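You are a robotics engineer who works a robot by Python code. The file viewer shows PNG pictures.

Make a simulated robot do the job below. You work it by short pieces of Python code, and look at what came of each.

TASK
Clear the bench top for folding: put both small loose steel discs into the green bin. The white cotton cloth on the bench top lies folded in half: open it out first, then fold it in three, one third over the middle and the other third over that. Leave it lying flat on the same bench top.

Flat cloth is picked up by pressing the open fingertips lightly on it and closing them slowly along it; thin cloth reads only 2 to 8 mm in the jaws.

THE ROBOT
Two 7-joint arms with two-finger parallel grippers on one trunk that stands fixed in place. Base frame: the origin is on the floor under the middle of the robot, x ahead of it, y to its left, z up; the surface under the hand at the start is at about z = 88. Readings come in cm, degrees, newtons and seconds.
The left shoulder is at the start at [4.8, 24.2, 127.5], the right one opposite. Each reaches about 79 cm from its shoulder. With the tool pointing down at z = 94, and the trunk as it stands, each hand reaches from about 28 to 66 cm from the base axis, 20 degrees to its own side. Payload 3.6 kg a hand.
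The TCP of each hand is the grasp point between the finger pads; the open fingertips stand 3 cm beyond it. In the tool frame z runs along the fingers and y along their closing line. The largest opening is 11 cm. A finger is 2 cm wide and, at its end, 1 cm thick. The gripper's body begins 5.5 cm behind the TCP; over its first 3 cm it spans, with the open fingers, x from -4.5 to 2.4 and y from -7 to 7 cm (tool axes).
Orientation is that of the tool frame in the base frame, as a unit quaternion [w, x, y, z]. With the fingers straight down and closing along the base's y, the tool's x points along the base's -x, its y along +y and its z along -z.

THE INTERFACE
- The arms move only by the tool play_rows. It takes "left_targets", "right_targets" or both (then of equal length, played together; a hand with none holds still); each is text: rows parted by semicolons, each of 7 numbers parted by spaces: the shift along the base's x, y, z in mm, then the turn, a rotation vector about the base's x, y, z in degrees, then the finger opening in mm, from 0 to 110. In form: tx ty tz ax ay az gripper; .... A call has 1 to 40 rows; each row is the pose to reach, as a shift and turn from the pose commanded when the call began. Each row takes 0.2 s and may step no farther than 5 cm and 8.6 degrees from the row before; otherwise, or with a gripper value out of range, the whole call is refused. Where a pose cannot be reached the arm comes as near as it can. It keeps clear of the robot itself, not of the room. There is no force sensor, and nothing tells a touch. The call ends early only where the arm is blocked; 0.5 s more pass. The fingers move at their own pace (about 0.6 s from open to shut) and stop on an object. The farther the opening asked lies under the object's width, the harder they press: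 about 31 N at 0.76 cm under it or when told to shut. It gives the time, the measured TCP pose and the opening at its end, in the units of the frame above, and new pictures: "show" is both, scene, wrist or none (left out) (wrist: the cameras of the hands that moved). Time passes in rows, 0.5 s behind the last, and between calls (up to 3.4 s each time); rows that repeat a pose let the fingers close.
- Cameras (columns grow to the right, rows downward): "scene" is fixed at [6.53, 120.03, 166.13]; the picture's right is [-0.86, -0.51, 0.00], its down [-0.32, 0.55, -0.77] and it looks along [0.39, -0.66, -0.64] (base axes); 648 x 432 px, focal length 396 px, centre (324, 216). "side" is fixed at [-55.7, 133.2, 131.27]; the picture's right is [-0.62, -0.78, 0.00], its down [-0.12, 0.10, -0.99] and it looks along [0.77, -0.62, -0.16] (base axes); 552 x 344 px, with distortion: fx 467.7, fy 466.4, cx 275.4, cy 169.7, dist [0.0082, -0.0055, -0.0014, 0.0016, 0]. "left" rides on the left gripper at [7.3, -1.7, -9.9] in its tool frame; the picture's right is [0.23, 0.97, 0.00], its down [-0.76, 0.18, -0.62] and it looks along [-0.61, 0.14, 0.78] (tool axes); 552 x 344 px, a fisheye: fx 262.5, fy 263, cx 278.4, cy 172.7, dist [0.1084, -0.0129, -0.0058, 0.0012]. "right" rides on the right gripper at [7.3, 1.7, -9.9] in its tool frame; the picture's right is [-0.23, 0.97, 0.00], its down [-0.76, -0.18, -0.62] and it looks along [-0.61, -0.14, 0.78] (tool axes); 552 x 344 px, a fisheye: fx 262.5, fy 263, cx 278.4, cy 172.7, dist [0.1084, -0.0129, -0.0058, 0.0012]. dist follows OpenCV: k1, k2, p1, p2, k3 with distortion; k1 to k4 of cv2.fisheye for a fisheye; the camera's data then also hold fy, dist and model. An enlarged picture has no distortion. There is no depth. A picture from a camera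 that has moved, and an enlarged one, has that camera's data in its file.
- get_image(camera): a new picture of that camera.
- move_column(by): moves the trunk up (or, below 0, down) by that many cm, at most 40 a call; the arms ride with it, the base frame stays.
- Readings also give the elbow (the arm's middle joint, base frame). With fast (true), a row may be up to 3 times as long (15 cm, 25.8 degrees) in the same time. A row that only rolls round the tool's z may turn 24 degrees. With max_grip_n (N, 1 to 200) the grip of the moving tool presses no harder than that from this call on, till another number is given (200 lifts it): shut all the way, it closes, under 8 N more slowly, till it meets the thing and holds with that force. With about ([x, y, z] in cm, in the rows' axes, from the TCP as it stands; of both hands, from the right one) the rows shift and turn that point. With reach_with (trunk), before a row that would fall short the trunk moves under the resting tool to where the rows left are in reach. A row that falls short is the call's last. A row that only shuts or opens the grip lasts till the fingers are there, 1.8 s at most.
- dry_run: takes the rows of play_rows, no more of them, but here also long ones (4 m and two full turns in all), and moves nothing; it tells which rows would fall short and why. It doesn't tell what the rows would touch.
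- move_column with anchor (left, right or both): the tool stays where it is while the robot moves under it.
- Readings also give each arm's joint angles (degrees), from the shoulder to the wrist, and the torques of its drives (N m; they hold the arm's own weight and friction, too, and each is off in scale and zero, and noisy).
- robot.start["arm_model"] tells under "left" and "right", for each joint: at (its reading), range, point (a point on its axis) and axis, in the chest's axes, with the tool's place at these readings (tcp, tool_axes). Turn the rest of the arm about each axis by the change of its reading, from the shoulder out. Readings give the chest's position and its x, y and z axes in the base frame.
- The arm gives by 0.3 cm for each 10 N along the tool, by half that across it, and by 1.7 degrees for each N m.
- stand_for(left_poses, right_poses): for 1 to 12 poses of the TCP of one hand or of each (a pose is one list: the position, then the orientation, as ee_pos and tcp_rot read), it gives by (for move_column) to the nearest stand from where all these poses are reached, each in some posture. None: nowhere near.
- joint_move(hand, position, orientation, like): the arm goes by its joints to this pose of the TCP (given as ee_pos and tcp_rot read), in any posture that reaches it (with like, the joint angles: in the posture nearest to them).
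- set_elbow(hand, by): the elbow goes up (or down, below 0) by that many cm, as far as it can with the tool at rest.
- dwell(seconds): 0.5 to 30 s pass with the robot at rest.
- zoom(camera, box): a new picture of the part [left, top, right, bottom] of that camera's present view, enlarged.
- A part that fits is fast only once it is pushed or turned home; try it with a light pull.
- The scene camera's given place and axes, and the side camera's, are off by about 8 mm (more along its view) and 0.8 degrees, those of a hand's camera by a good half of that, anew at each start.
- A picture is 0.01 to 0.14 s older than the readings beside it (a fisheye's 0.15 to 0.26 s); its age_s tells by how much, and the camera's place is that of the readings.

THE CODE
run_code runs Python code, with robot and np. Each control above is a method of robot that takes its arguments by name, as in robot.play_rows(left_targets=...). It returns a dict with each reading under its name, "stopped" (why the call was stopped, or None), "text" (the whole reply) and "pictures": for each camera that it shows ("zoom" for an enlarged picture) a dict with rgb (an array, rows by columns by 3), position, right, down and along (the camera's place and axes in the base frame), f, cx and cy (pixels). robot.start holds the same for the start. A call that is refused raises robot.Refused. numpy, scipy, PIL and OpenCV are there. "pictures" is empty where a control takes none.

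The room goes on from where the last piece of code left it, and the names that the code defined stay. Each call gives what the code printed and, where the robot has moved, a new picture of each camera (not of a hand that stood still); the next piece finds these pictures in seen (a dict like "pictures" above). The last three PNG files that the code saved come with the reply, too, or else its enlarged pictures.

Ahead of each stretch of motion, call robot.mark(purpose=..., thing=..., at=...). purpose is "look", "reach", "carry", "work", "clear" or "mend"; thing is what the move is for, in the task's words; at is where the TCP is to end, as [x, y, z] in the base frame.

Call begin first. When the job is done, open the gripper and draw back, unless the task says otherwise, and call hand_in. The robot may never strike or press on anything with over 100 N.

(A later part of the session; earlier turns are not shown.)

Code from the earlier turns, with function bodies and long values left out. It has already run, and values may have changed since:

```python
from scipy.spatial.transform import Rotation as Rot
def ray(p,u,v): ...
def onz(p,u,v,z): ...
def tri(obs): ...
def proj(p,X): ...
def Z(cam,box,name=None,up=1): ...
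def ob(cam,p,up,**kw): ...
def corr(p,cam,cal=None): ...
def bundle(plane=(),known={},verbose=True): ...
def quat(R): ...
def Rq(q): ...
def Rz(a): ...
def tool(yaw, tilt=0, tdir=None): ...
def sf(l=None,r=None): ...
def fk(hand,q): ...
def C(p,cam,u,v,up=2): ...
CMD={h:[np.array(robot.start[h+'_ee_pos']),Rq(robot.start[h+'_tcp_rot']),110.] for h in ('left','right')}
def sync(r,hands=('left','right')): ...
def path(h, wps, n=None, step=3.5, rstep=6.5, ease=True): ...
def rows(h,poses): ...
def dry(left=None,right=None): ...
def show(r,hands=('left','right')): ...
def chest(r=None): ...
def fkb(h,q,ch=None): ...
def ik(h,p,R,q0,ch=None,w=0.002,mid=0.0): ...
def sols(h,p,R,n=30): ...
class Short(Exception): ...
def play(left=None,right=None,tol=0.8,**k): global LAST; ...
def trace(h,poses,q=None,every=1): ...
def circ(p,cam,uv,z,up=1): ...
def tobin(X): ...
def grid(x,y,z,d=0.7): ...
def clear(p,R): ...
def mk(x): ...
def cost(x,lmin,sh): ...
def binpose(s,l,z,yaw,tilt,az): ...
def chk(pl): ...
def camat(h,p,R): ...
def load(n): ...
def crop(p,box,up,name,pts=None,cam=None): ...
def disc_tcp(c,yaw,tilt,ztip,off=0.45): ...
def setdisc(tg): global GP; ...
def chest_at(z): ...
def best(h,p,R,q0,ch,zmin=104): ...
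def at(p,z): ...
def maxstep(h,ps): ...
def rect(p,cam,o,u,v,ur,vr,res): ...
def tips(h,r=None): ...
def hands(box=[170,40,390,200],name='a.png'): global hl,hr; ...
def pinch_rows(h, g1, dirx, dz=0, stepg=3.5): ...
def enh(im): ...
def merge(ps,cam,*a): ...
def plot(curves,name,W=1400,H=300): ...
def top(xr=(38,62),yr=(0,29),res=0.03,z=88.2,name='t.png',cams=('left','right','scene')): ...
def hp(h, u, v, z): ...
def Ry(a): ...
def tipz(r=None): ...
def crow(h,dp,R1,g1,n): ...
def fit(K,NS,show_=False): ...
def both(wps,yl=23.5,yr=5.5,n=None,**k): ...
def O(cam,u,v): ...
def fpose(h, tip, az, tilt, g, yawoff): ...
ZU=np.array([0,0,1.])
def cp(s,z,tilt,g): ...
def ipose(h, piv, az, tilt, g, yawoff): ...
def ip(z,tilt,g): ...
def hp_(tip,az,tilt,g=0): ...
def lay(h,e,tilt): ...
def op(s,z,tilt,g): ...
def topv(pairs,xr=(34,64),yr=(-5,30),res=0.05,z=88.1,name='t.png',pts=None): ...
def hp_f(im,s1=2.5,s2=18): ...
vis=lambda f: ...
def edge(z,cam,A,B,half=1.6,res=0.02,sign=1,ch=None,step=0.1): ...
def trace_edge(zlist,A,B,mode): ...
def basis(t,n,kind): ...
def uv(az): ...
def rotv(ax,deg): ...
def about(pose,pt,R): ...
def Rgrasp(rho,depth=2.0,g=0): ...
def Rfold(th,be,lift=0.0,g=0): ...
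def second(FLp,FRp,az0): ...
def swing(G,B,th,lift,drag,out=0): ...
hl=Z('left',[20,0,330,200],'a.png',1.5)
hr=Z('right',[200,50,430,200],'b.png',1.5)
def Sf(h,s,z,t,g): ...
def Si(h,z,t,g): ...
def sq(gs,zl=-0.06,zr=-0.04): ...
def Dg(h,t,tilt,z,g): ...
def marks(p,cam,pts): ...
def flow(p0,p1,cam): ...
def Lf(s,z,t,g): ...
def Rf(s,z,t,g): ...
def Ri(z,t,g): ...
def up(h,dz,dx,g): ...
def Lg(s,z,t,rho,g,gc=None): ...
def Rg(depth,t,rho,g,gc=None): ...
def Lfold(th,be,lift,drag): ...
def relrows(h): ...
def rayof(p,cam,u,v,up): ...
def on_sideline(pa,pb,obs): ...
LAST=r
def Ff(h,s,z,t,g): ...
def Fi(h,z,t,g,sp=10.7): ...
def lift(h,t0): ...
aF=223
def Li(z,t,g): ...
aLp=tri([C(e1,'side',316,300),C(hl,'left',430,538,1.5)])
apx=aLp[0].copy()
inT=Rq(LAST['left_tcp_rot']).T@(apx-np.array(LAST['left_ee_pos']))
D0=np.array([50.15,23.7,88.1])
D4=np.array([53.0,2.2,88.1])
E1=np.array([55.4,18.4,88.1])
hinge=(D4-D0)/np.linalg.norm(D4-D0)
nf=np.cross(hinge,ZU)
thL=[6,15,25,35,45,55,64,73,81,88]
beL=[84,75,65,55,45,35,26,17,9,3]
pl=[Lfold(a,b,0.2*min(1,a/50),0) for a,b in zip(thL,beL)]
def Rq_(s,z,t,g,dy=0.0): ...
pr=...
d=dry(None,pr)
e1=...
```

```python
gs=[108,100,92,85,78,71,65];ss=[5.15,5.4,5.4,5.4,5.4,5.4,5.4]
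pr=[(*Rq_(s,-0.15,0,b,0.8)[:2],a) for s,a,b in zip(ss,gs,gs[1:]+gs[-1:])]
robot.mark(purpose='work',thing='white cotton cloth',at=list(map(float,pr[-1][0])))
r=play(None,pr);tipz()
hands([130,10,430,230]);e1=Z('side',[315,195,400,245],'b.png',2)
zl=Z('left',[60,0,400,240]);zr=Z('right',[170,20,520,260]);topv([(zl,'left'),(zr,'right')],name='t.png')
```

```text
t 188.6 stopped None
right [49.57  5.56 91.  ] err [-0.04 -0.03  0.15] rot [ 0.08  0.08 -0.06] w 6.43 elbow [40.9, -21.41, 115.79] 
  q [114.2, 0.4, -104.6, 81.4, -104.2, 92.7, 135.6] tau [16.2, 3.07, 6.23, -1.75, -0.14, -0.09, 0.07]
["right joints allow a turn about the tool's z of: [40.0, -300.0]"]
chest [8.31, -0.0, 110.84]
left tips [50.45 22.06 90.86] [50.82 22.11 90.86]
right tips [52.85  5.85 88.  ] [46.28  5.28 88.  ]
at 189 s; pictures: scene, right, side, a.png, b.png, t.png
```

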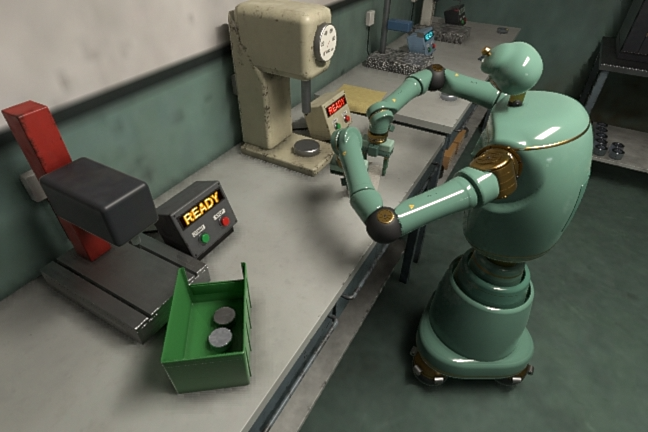

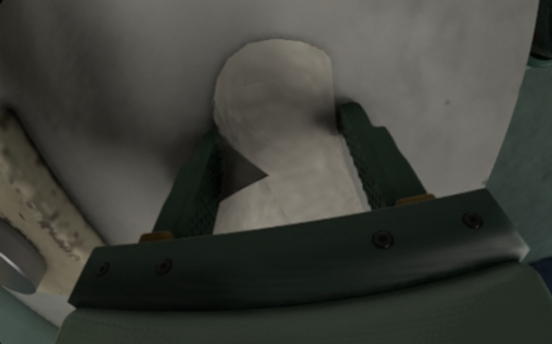

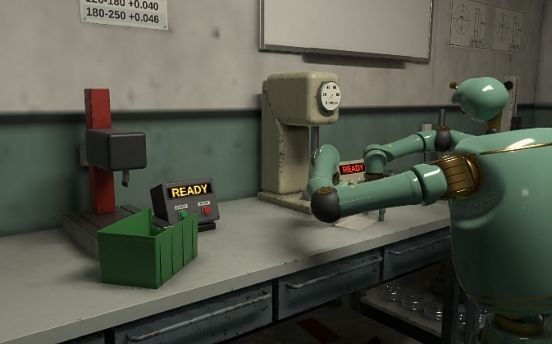

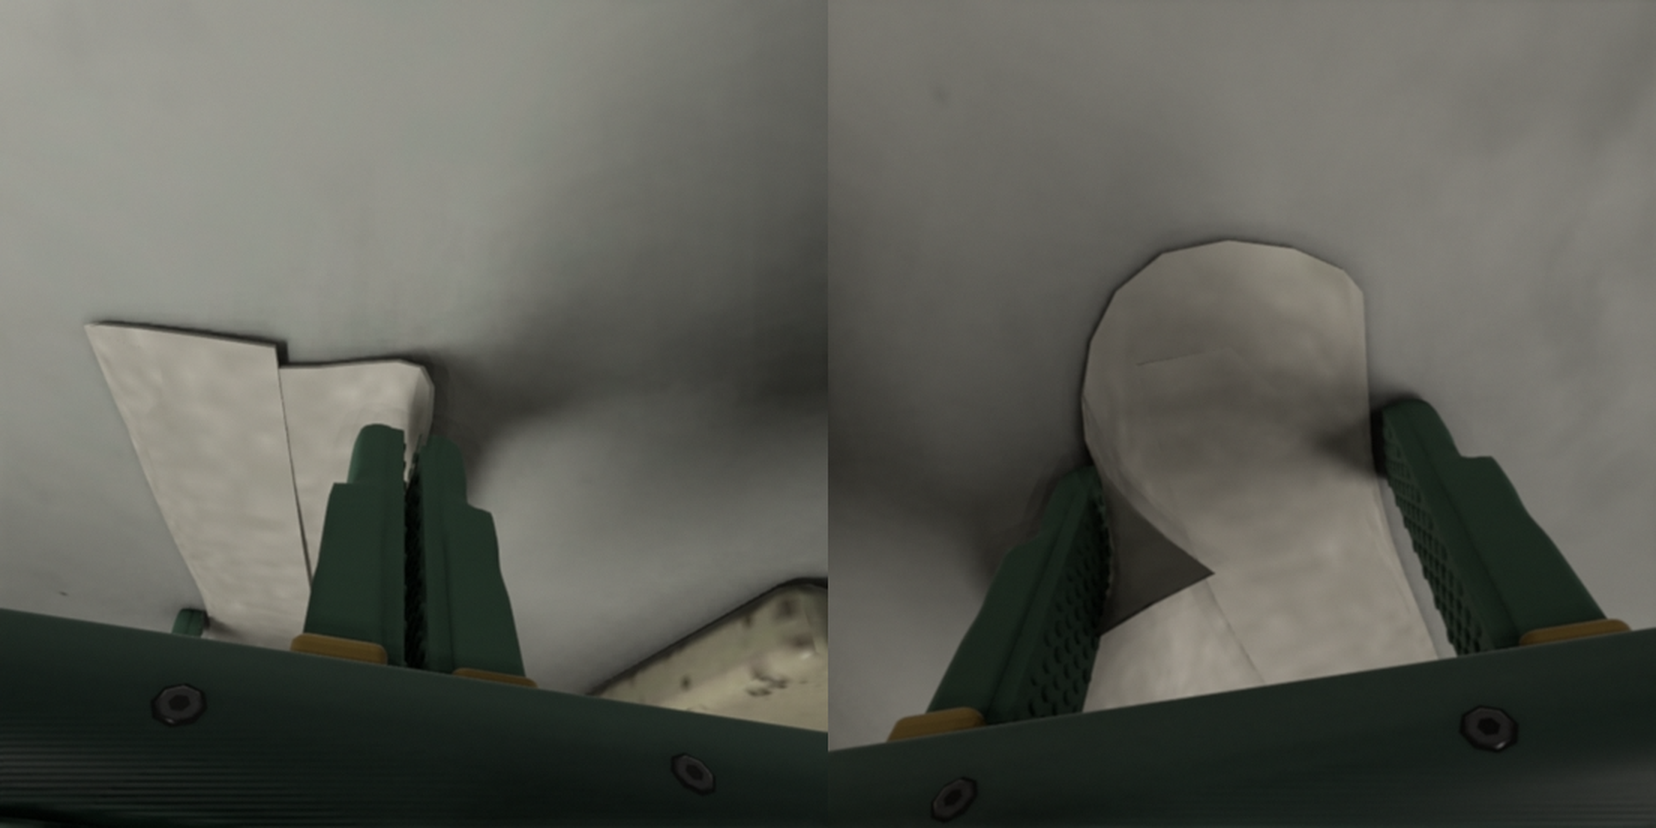

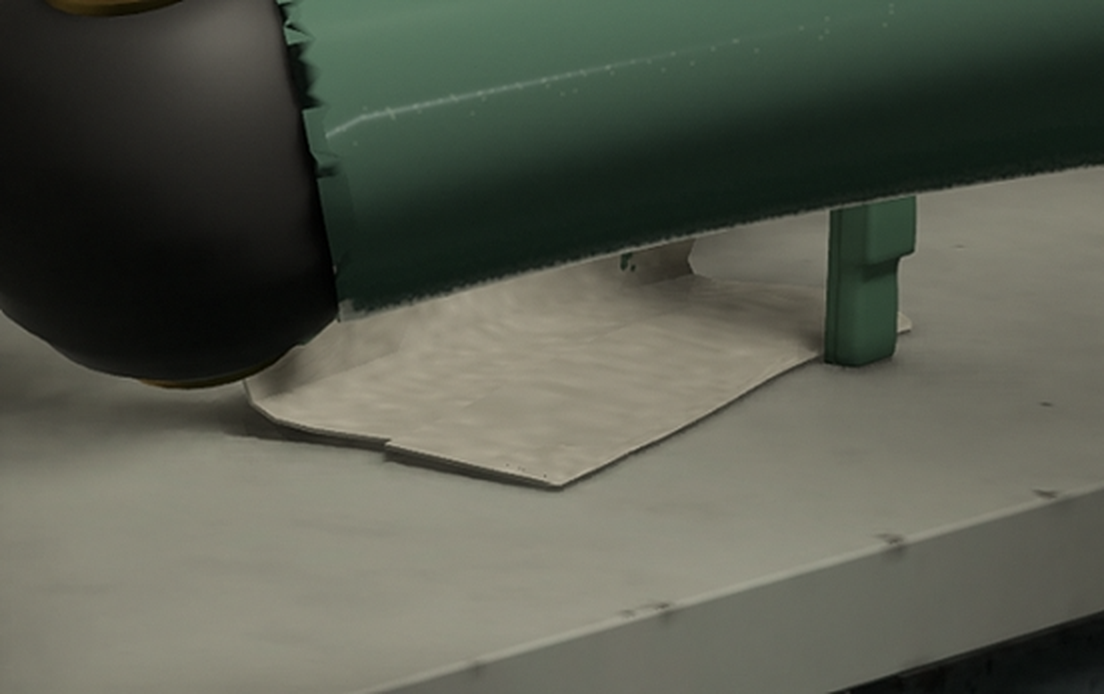

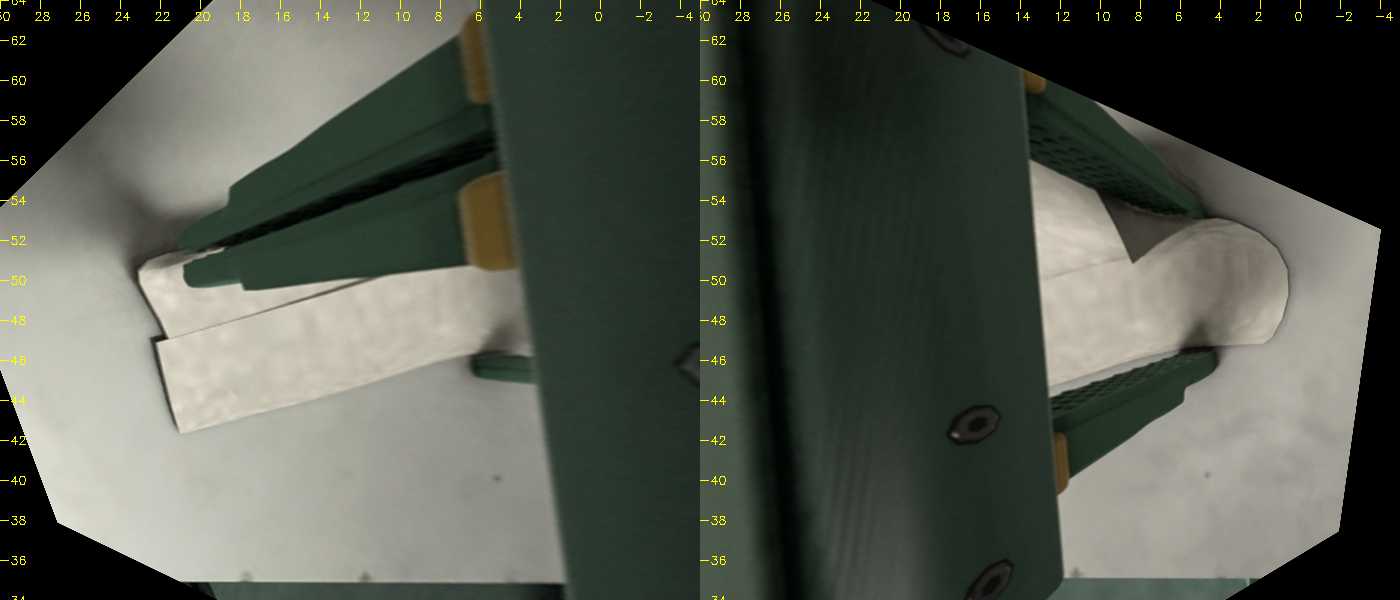

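```python
def Rp(t,g,gc=None,z=-0.1):
    p,R,_=Fi('right',z,t,g,12.7);return p+0.8*uv(95),R,g if gc is None else gc
pr=[Rp(0,71,65),Rp(0,77,71),Rp(0,83,77),Rp(0,88,83),Rp(-4,88),Rp(-9,88),Rp(-14,88),Rp(-15,80,88),Rp(-15,72,80),Rp(-13.5,65,72),Rp(-10,60,65),Rp(-9,60)]
thL=[88,88,88,88,88,90,94,101,110,118,125,128]
pl=[Lfold(a,max(0,3-(a-88)/3),0.2,0) for a in thL]
print(maxstep('left',pl),maxstep('right',pr));trace('left',pl,every=11);trace('right',pr,every=4);d=dry(pl,pr)
if d['text'].startswith('every'):
    robot.mark(purpose='work',thing='white cotton cloth',at=list(map(float,pr[-1][0])))
    r=play(pl,pr);tipz()
    hands([130,10,430,230]);e1=Z('side',[315,195,400,245],'b.png',2)
    zl=Z('left',[60,0,400,240]);zr=Z('right',[170,20,520,260]);topv([(zl,'left'),(zr,'right')],name='t.png')
```

```text
(np.float64(0.8650193000963132), np.float64(8.99999999999998)) (np.float64(0.5237233635680111), np.float64(5.000000000000001))
1 [50.52 23.19 93.61] [  78.   54.  -55.  108.  128. -112.    4.] 0.00 [ 29.  48. 103.]
12 [47.12 22.73 92.63] [ 55.  66. -44. 140.  76. -87.   1.] 0.00 [ 21.  52. 101.]
1 [49.91  5.62 90.9 ] [ 114.   -0. -105.   80. -104.   93.  135.] 0.00 [ 41. -21. 115.]
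5 [50.54  5.67 91.26] [ 115.    0. -105.   82. -107.   91.  138.] 0.00 [ 41. -22. 116.]
9 [49.04  5.54 91.94] [ 118.    2. -106.   95. -117.   87.  153.] 0.00 [ 41. -23. 117.]
12 [48.85  5.53 91.46] [ 116.    2. -105.   91. -112.   89.  147.] 0.00 [ 41. -23. 117.]
every row is in reach
Traceback (most recent call last):
  File "code131", line 9, in <module>
    r=play(pl,pr);tipz()
  File "code14", line 6, in play
    r=robot.play_rows(**kw,**k);LAST=r;hs=[]
Refused: row 9 steps farther than a row can; nothing moved
at 189 s; pictures: scene, side
```

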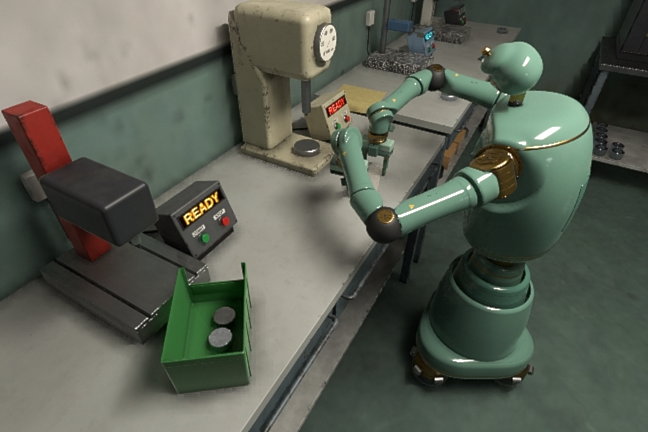

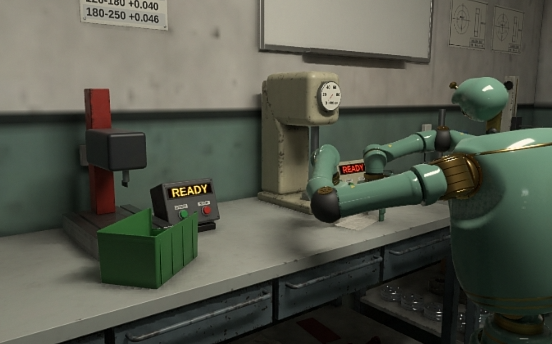

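```python
def Rp(t,g,gc=None,z=-0.1):
    p,R,_=Fi('right',z,t,g,14.9);return p+0.8*uv(95),R,g if gc is None else gc
pr=[(*Rq_(5.4,-0.1,0,b,0.8)[:2],a) for a,b in[(65,71),(71,77),(77,82),(82,87)]]+[Rp(-4,87),Rp(-9,87),Rp(-14,87),Rp(-15,80,87),Rp(-15,72,80),Rp(-13.5,65,72),Rp(-10,60,65),Rp(-9,60)]
thL=[88,88,88,88,88,90,95,102,110,118,124,127]
pl=[Lfold(a,max(0,3-(a-88)/3),0.2,0) for a in thL]
print(maxstep('left',pl),maxstep('right',pr));trace('right',pr,every=4);d=dry(pl,pr)
if d['text'].startswith('every'):
    robot.mark(purpose='work',thing='white cotton cloth',at=list(map(float,pr[-1][0])))
    r=play(pl,pr);tipz()
    hands([130,10,430,230]);e1=Z('side',[315,195,400,245],'b.png',2)
    zl=Z('left',[60,0,400,240]);zr=Z('right',[170,20,520,260]);topv([(zl,'left'),(zr,'right')],name='t.png')
```

```text
(np.float64(0.7690720309170685), np.float64(8.000000000000018)) (np.float64(0.5199496841733225), np.float64(5.000000000000001))
1 [49.31  5.57 90.9 ] [ 114.    0. -105.   82. -104.   92.  136.] 0.00 [ 41. -22. 116.]
5 [48.3   5.48 91.25] [ 115.    2. -104.   88. -108.   90.  143.] 0.00 [ 41. -22. 116.]
9 [46.85  5.35 91.94] [ 118.    3. -105.  100. -119.   88.  157.] 0.00 [ 41. -23. 118.]
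12 [46.66  5.33 91.46] [ 116.    3. -104.   96. -114.   89.  151.] 0.00 [ 41. -23. 117.]
every row is in reach
t 191.7 stopped None
left [47.13 22.61 92.7 ] err [-0.06 -0.13  0.01] rot [-0.26 -0.31  0.81] w 0.22 elbow [21.39, 52.11, 100.7] 
  q [56.5, 65.9, -44.8, 140.2, 78.1, -88.2, 2.2] tau [7.6, 5.01, 5.35, 0.27, -0.37, 0.17, -0.09]
right [46.6   5.29 91.69] err [-0.06 -0.04  0.23] rot [-0.16 -0.02  0.11] w 5.97 elbow [40.38, -23.19, 117.62] 
  q [118.6, 2.7, -105.4, 96.5, -111.0, 87.8, 151.6] tau [14.09, 2.25, 5.34, -1.29, 0.12, -0.05, 0.04]
["left joints allow a turn about the tool's z of: [170.0, -170.0]", "right joints allow a turn about the tool's z of: [20.0, -320.0]"]
chest [8.28, -0.07, 110.5]
left tips [48.76 21.85 90.29] [49.06 21.88 90.52]
right tips [50.08  5.59 89.21] [44.05  5.05 88.25]
at 192 s; pictures: scene, right, left, side, a.png, b.png, t.png
```

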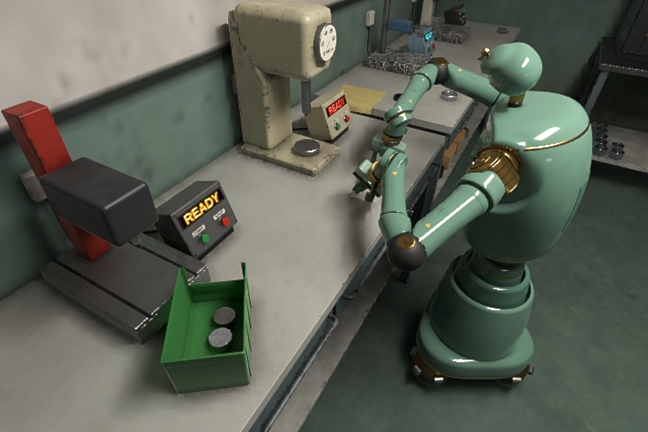

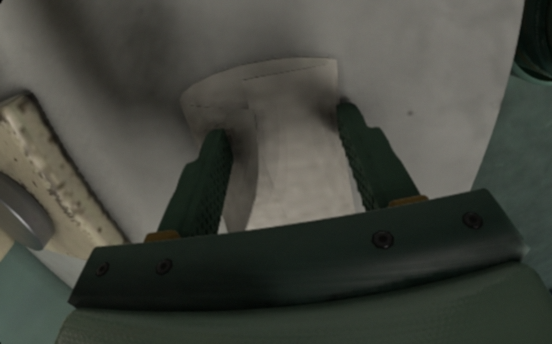

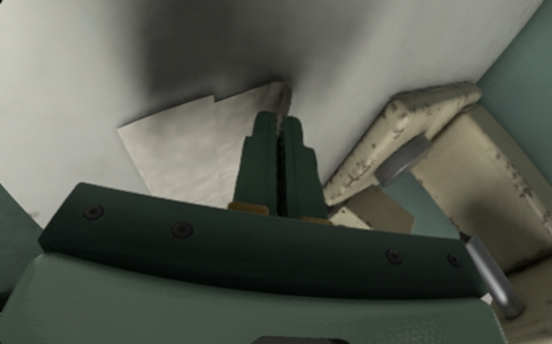

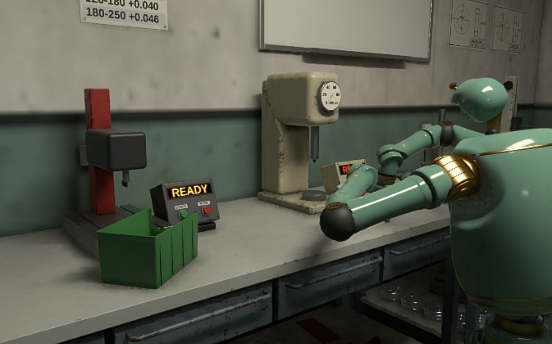

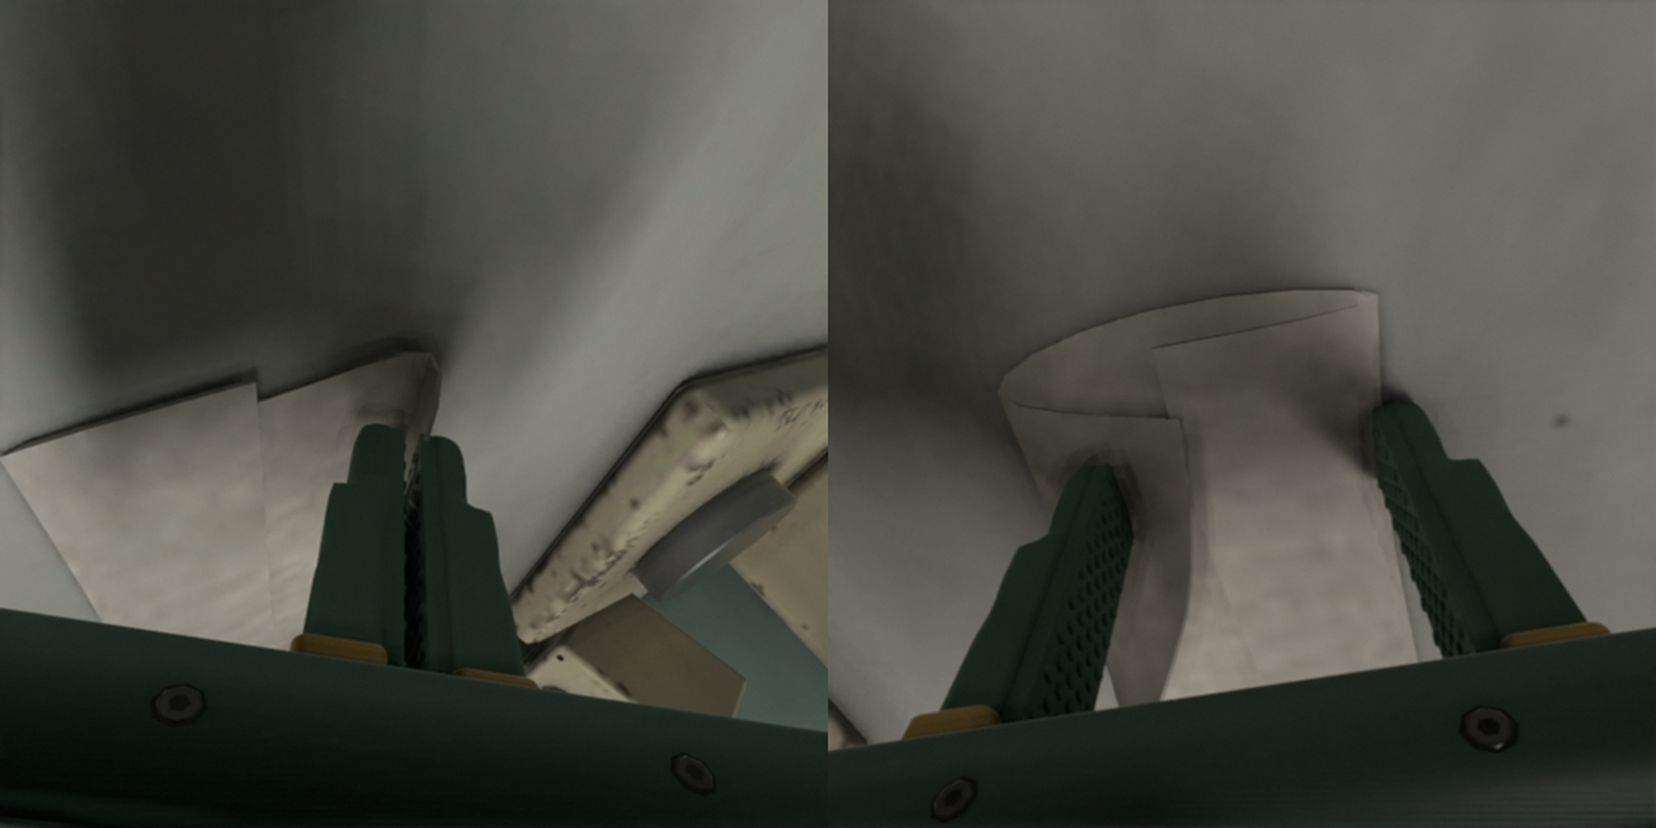

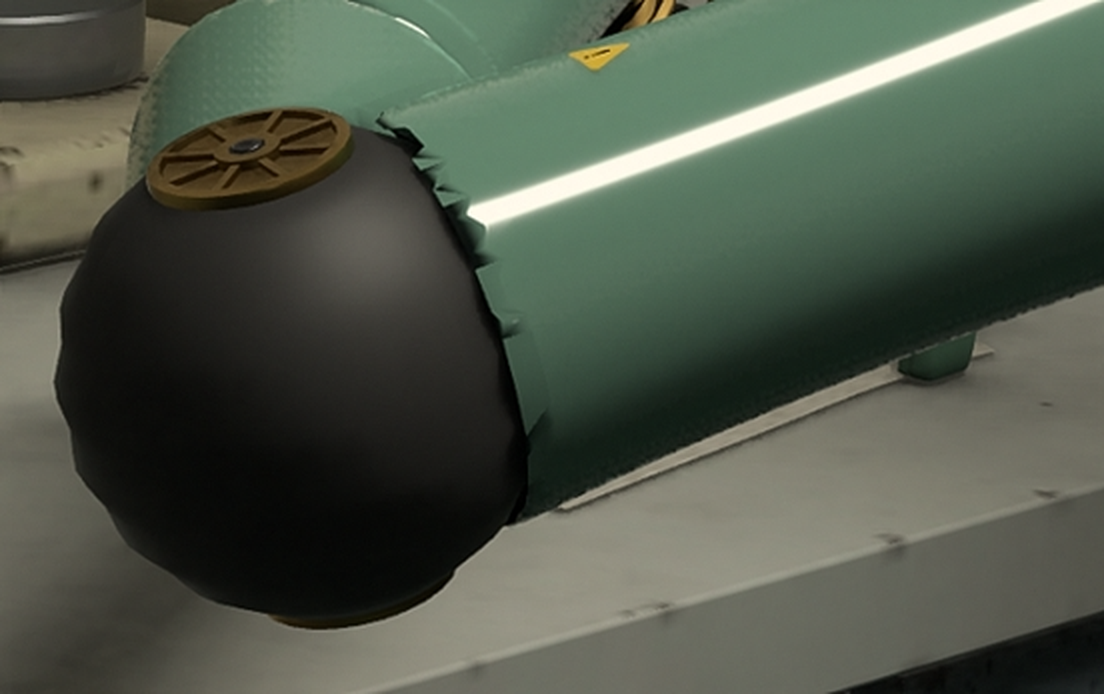

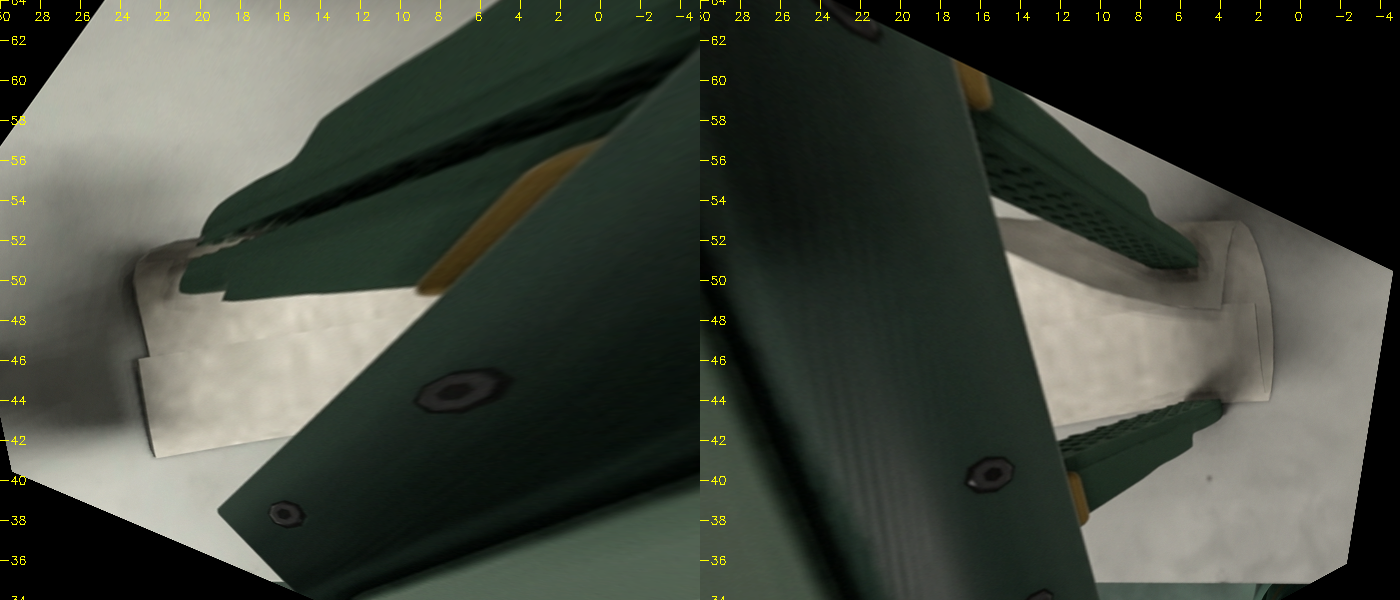

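```python
from scipy.spatial.transform import Slerp
p,R,_=CMD['left'];sg=-np.sign(R[:,1]@nf);tip=p+R@np.array([0,sg*0.1,3]);Rend=tool(-82)
sl_=Slerp([0,1],Rot.from_matrix([R,Rend]));print(np.degrees(Rot.from_matrix(Rend@R.T).magnitude()))
pl=[]
for t,fw,inw,z,g in[(0.12,0.15,0,2.55,9),(0.3,0.35,0.1,2.55,18),(0.48,0.65,0.3,2.5,28),(0.66,0.95,0.5,2.35,40),(0.83,1.25,0.7,2.05,55),(0.96,1.45,0.9,1.55,62),(1,1.55,1.0,1.05,62),(1,1.6,1.0,0.8,62)]:
    R2=sl_(t).as_matrix();q_=tip+fw*nf+inw*hinge;q_[2]=88+z;pl.append((q_-R2@np.array([0,sg*g/20,3]),R2,g))
ps=[(p,R,0)]+pl
print([round(min((a[0]+a[1]@np.array([x,-sg*(b[2]/20+0.8),3]))[2] for x in(1,-1))-88,2) for a,b in zip(ps,ps[1:])])
pr=[Rp(-9,60)]*5+[Rp(-8,60),Rp(-7,60),Rp(-7,60)]
print(maxstep('left',pl));d=dry(pl,pr)
if d['text'].startswith('every'):
    robot.mark(purpose='work',thing='white cotton cloth',at=list(map(float,pl[-1][0])))
    r=play(pl,pr,max_grip_n=200);tipz()
    hands([130,10,430,230]);e1=Z('side',[325,200,405,248],'b.png',2)
    zl=Z('left',[60,0,400,240]);zr=Z('right',[170,20,520,260]);topv([(zl,'left'),(zr,'right')],name='t.png')
```

```text
40.592881154668426
[np.float64(1.4), np.float64(1.19), np.float64(1.04), np.float64(1.01), np.float64(1.08), np.float64(1.3), np.float64(1.36), np.float64(1.05)]
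(np.float64(0.8735735786964476), np.float64(7.3067186078403275))
every row is in reach
t 193.6 stopped None
left [44.46 20.2  91.78] err [-0.05 -0.15 -0.02] rot [-0.04 -0.57  0.51] w 6.22 elbow [31.86, 45.74, 104.96] 
  q [88.0, 49.1, -70.4, 122.0, 130.3, -127.2, 34.4] tau [9.84, 1.08, 6.42, 0.15, -0.05, 0.19, -0.03]
right [46.67  5.14 91.5 ] err [-0.11 -0.21  0.16] rot [-0.17  0.18  0.27] w 5.99 elbow [40.93, -22.64, 117.46] 
  q [118.0, 2.6, -105.1, 94.6, -109.2, 88.5, 148.9] tau [13.83, 2.45, 5.64, -1.51, -0.05, -0.25, 0.05]
["left joints allow a turn about the tool's z of: [230.0, -150.0]", "right joints allow a turn about the tool's z of: [50.0, -320.0]"]
chest [8.28, -0.08, 110.49]
left tips [41.34 19.73 88.75] [47.64 20.67 88.81]
right tips [50.07  5.45 88.89] [43.98  4.88 88.16]
at 194 s; pictures: scene, left, side, a.png, b.png, t.png
```

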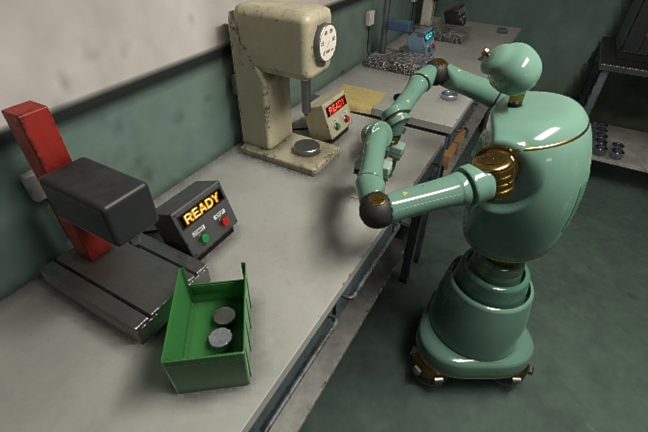

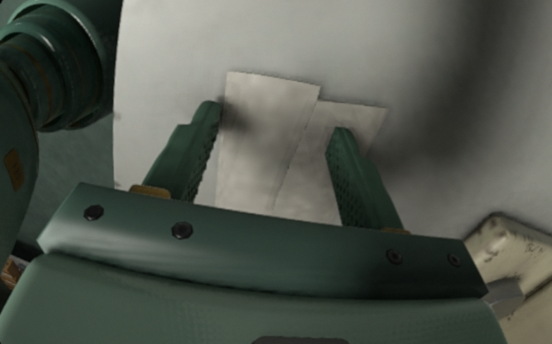

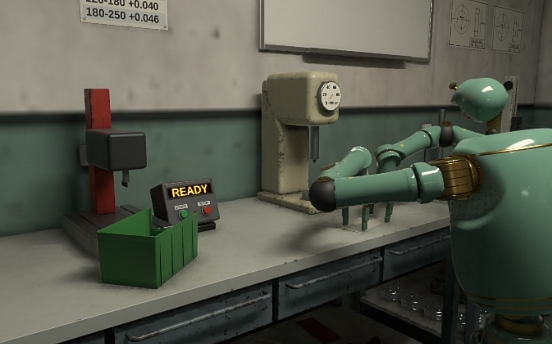

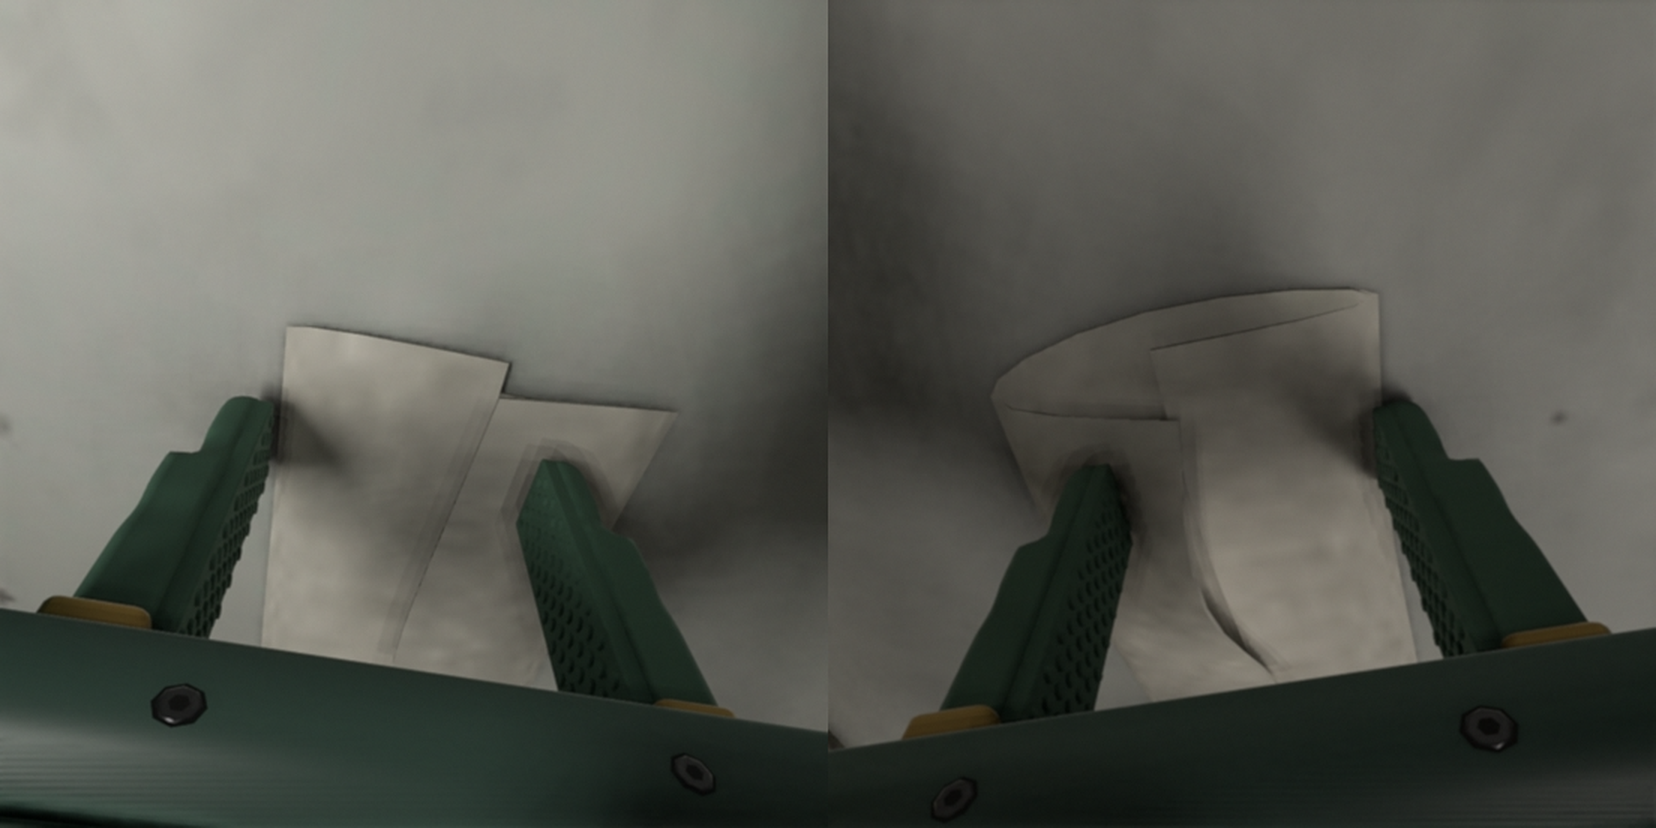

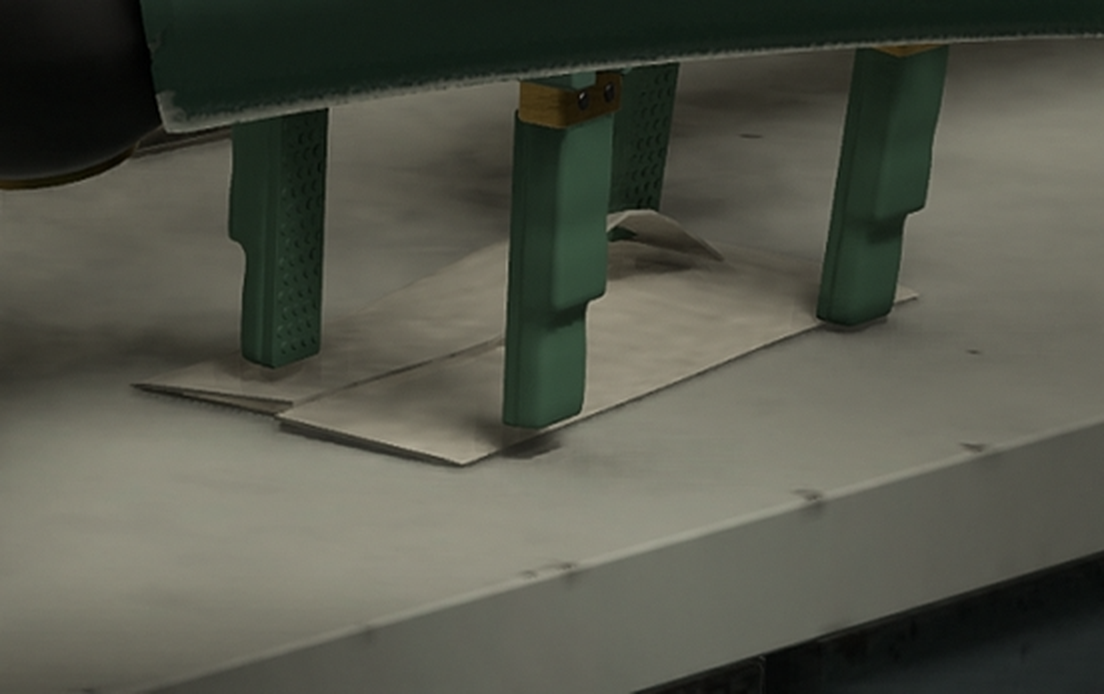

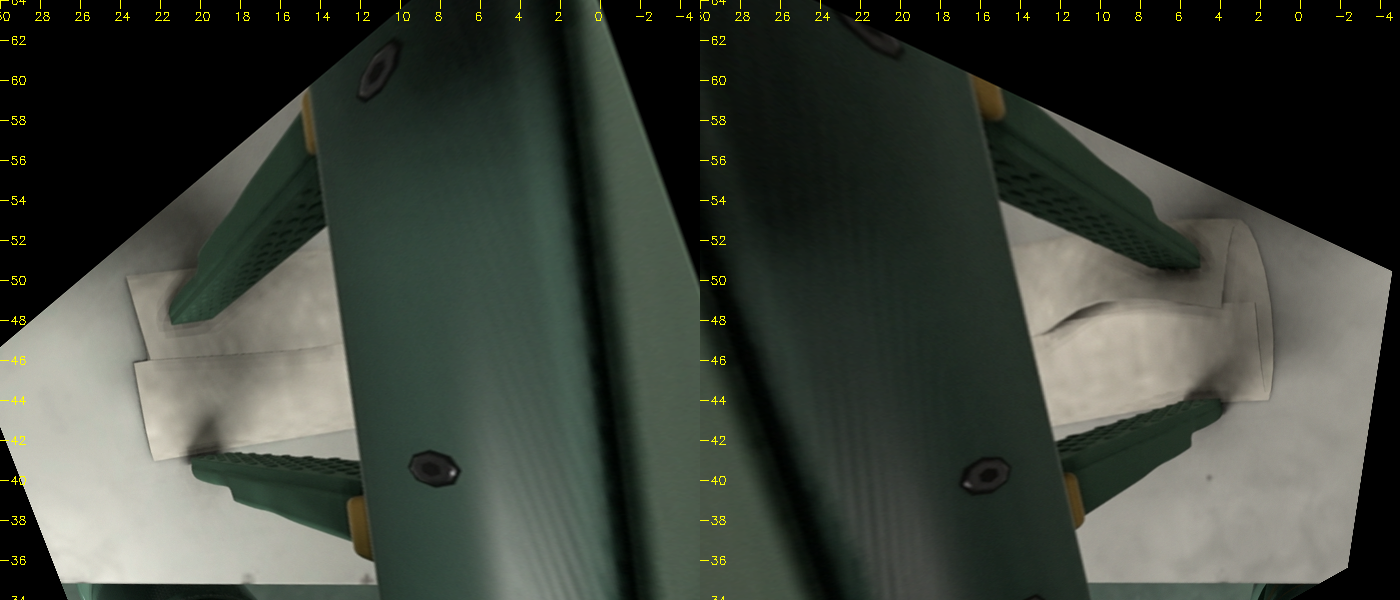

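```python
s2=Z('side',[332,213,372,235],'a.png',2.4);s3=Z('side',[362,207,395,226],'b.png',2.4);sc=Z('scene',[335,155,400,210],'c.png',1.8)
```

```text
at 194 s; pictures: a.png, b.png, c.png
```

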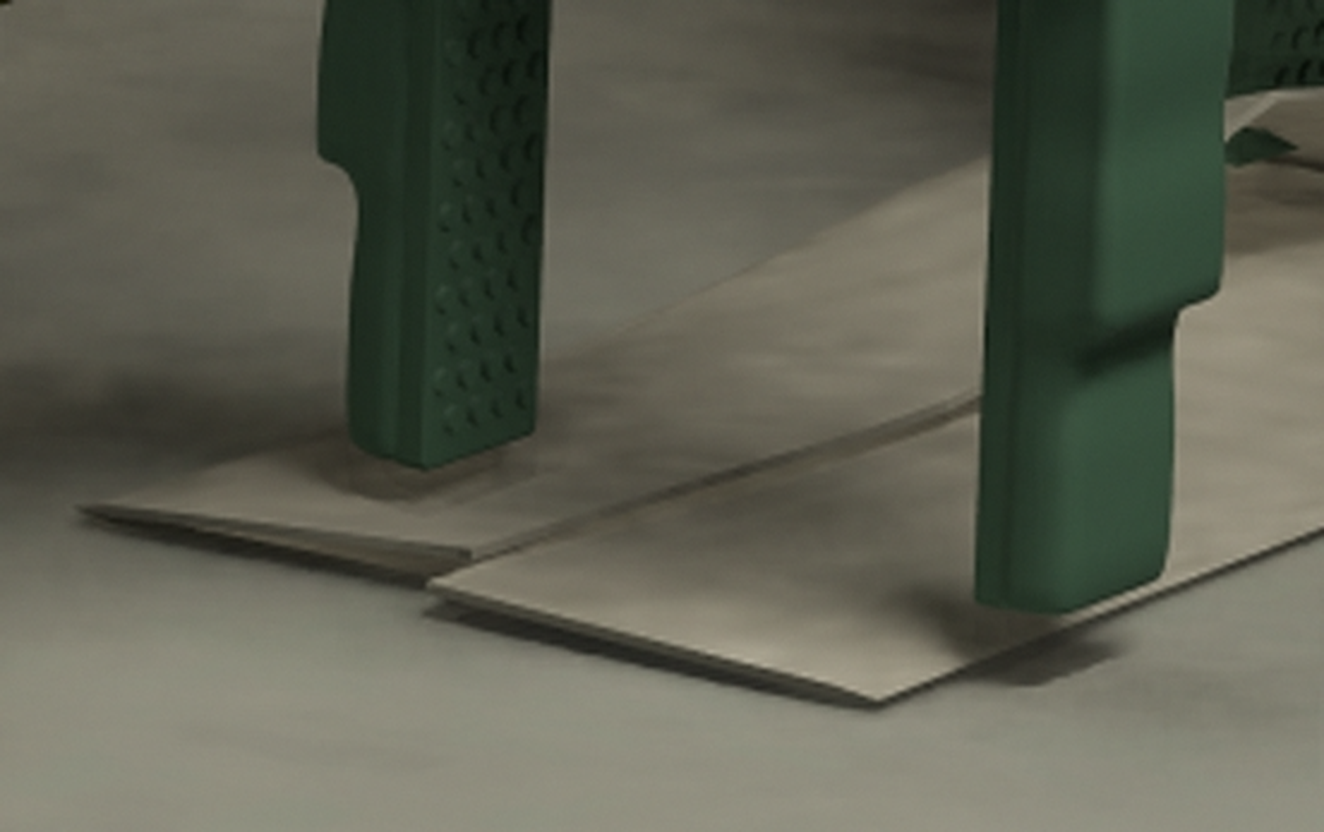

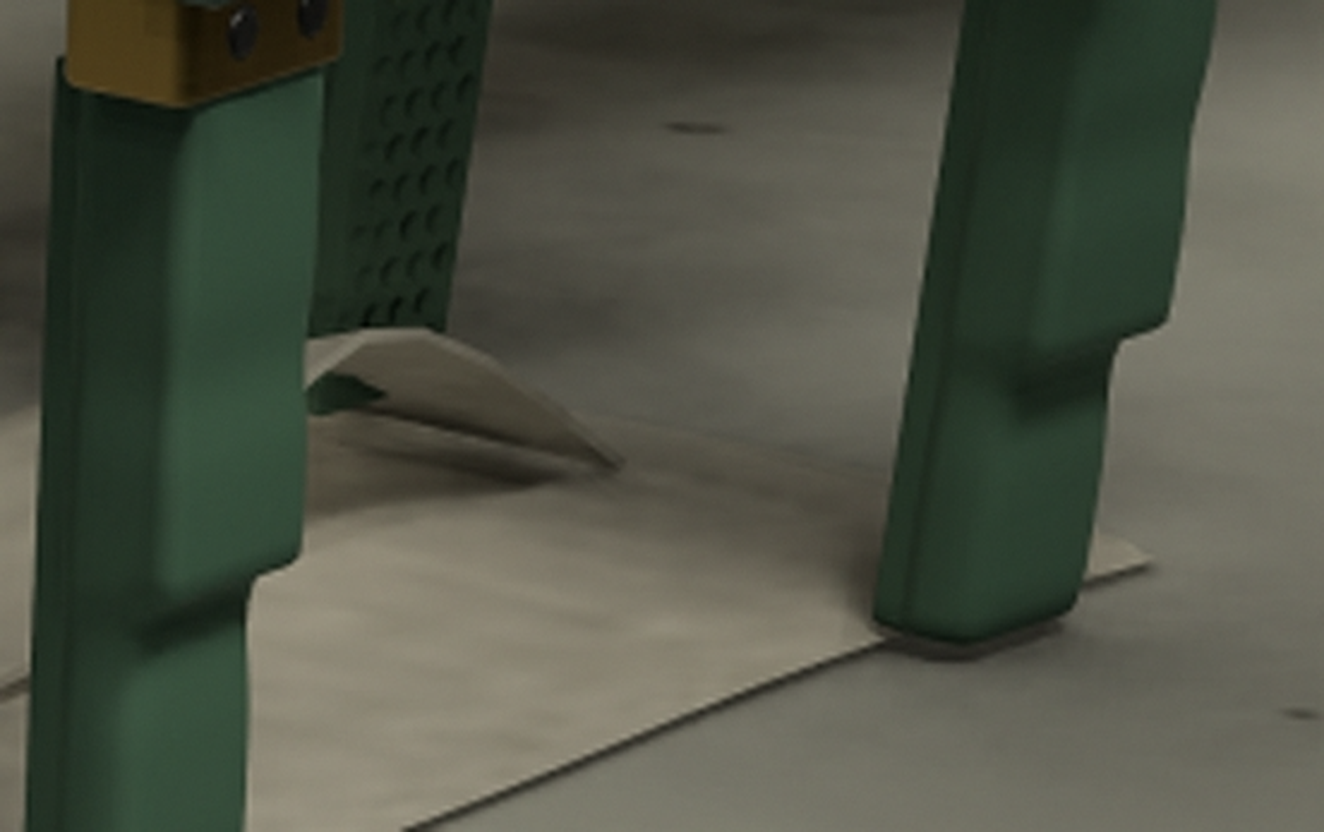

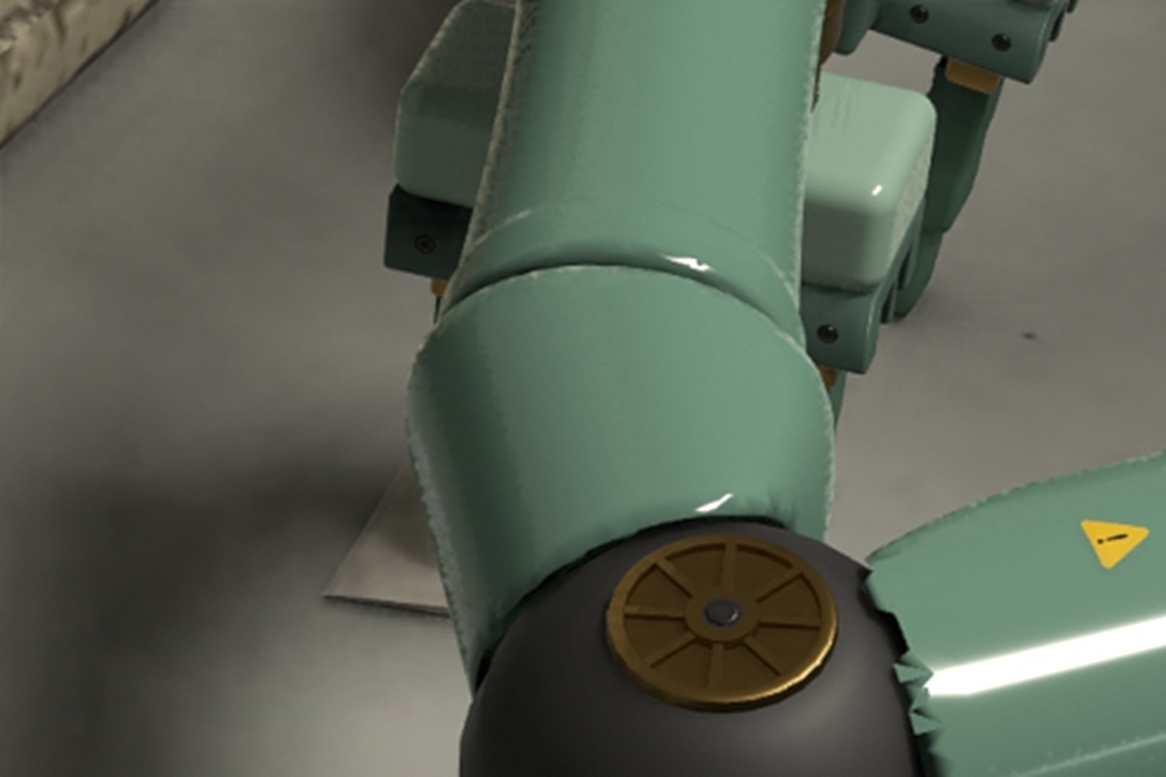

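```python
for nm,p_,cam,pts in[('L',hl,'left',[(287,326),(677,411),(263,640),(620,515)]),('R',hr,'right',[(549,293),(164,398),(585,655),(205,505),(320,697)])]:
    print(nm,[onz(*C(p_,cam,u,v,1.5),88.15).round(2) for u,v in pts])
CT={'left':np.array([46.0,19.95,88]),'right':np.array([48.25,5.3,88])};YW={'left':-82,'right':97.5};RO={'left':0.45,'right':0}
def Sq(h,z,g,dx=0,dy=0): return CT[h]+(3+z)*ZU+dx*uv(8)+dy*uv(98),rotv([0,1,0],RO[h])@tool(YW[h]),g
pl=path('left',[Sq('left',1.7,108,-0.5),Sq('left',1.2,108),Sq('left',-0.15,108)],n=7)
pr=path('right',[Sq('right',2.0,108,-0.5),Sq('right',1.4,108),Sq('right',-0.15,108)],n=7)
gs=[62,76,92,108,108,108,108]
pl=[(p,R,g) for (p,R,_),g in zip(pl,gs)];pr=[(p,R,g) for (p,R,_),g in zip(pr,[60]+gs[1:])]
for ps in(pl,pr): print([[(p+R@np.array([0,s*g/20,3]))[[0,2]].round(1).tolist() for s in(1,-1)] for p,R,g in ps])
print(maxstep('left',pl),maxstep('right',pr));d=dry(pl,pr)
```

```text
L [array([40.98, 22.33, 88.15]), array([50.15, 23.74, 88.15]), array([42.63, 12.62, 88.15]), array([50.57, 20.71, 88.15])]
R [array([44.03,  1.58, 88.15]), array([53.01,  3.05, 88.15]), array([42.84, 12.08, 88.15]), array([53.07,  6.1 , 88.15]), array([51.71, 14.21, 88.15])]
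[[[47.9, 89.2], [41.7, 89.2]], [[48.9, 89.5], [41.4, 89.6]], [[50.1, 89.7], [41.0, 89.7]], [[51.3, 89.3], [40.6, 89.4]], [[51.3, 88.8], [40.6, 88.9]], [[51.3, 88.3], [40.6, 88.4]], [[51.3, 87.8], [40.6, 87.9]]]
[[[44.1, 88.8], [50.1, 89.3]], [[43.4, 89.4], [50.9, 89.8]], [[42.8, 89.9], [51.9, 90.0]], [[42.4, 90.0], [53.1, 90.0]], [[42.9, 89.4], [53.6, 89.4]], [[42.9, 88.6], [53.6, 88.6]], [[42.9, 87.9], [53.6, 87.9]]]
(np.float64(0.5522642519581621), np.float64(0.18792024716323624)) (np.float64(0.8084662800652244), np.float64(2.307286314514922))
every row is in reach
at 194 s; pictures: scene, side
```

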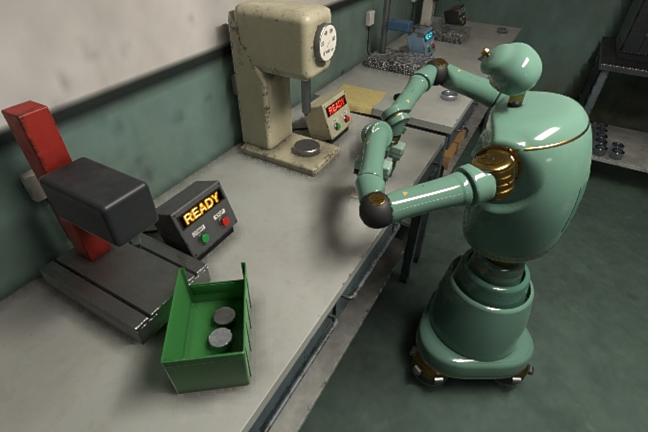

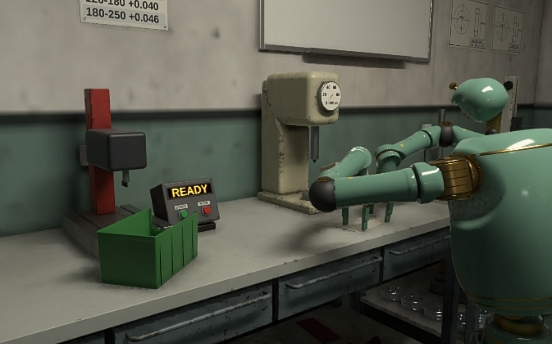

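```python
CT['right'][0]=48.42
pr=path('right',[Sq('right',2.0,108,-0.5),Sq('right',1.4,108),Sq('right',-0.15,108)],n=7);pr=[(p,R,g) for (p,R,_),g in zip(pr,[60]+gs[1:])]
robot.mark(purpose='reach',thing='white cotton cloth',at=list(map(float,pl[-1][0])))
r=play(pl[:3],pr[:3]);tipz()
hands([130,10,430,230]);e1=Z('side',[325,200,405,248],'b.png',2)
```

```text
t 194.8 stopped None
left [45.53 19.77 92.75] err [-0.05 -0.11  0.06] rot [ 0.42 -0.66  0.6 ] w 9.15 elbow [33.14, 45.3, 105.96] 
  q [90.3, 47.1, -71.3, 119.1, 132.2, -128.4, 34.6] tau [10.09, -0.21, 6.59, -0.45, 0.01, 0.11, -0.1]
right [47.47  5.11 93.  ] err [ 0.02 -0.12  0.08] rot [-0.13  0.15  0.03] w 9.21 elbow [40.58, -22.68, 117.31] 
  q [118.2, 2.2, -103.9, 88.3, -102.7, 92.5, 138.0] tau [16.78, 3.69, 6.95, -1.83, -0.1, -0.26, 0.14]
["left joints allow a turn about the tool's z of: [230.0, -180.0]", "right joints allow a turn about the tool's z of: [60.0, -310.0]"]
chest [8.3, -0.08, 110.49]
left tips [40.94 19.1  89.73] [50.14 20.49 89.77]
right tips [52.16  5.7  90.06] [42.86  4.52 89.94]
at 195 s; pictures: scene, right, left, side, a.png, b.png
```

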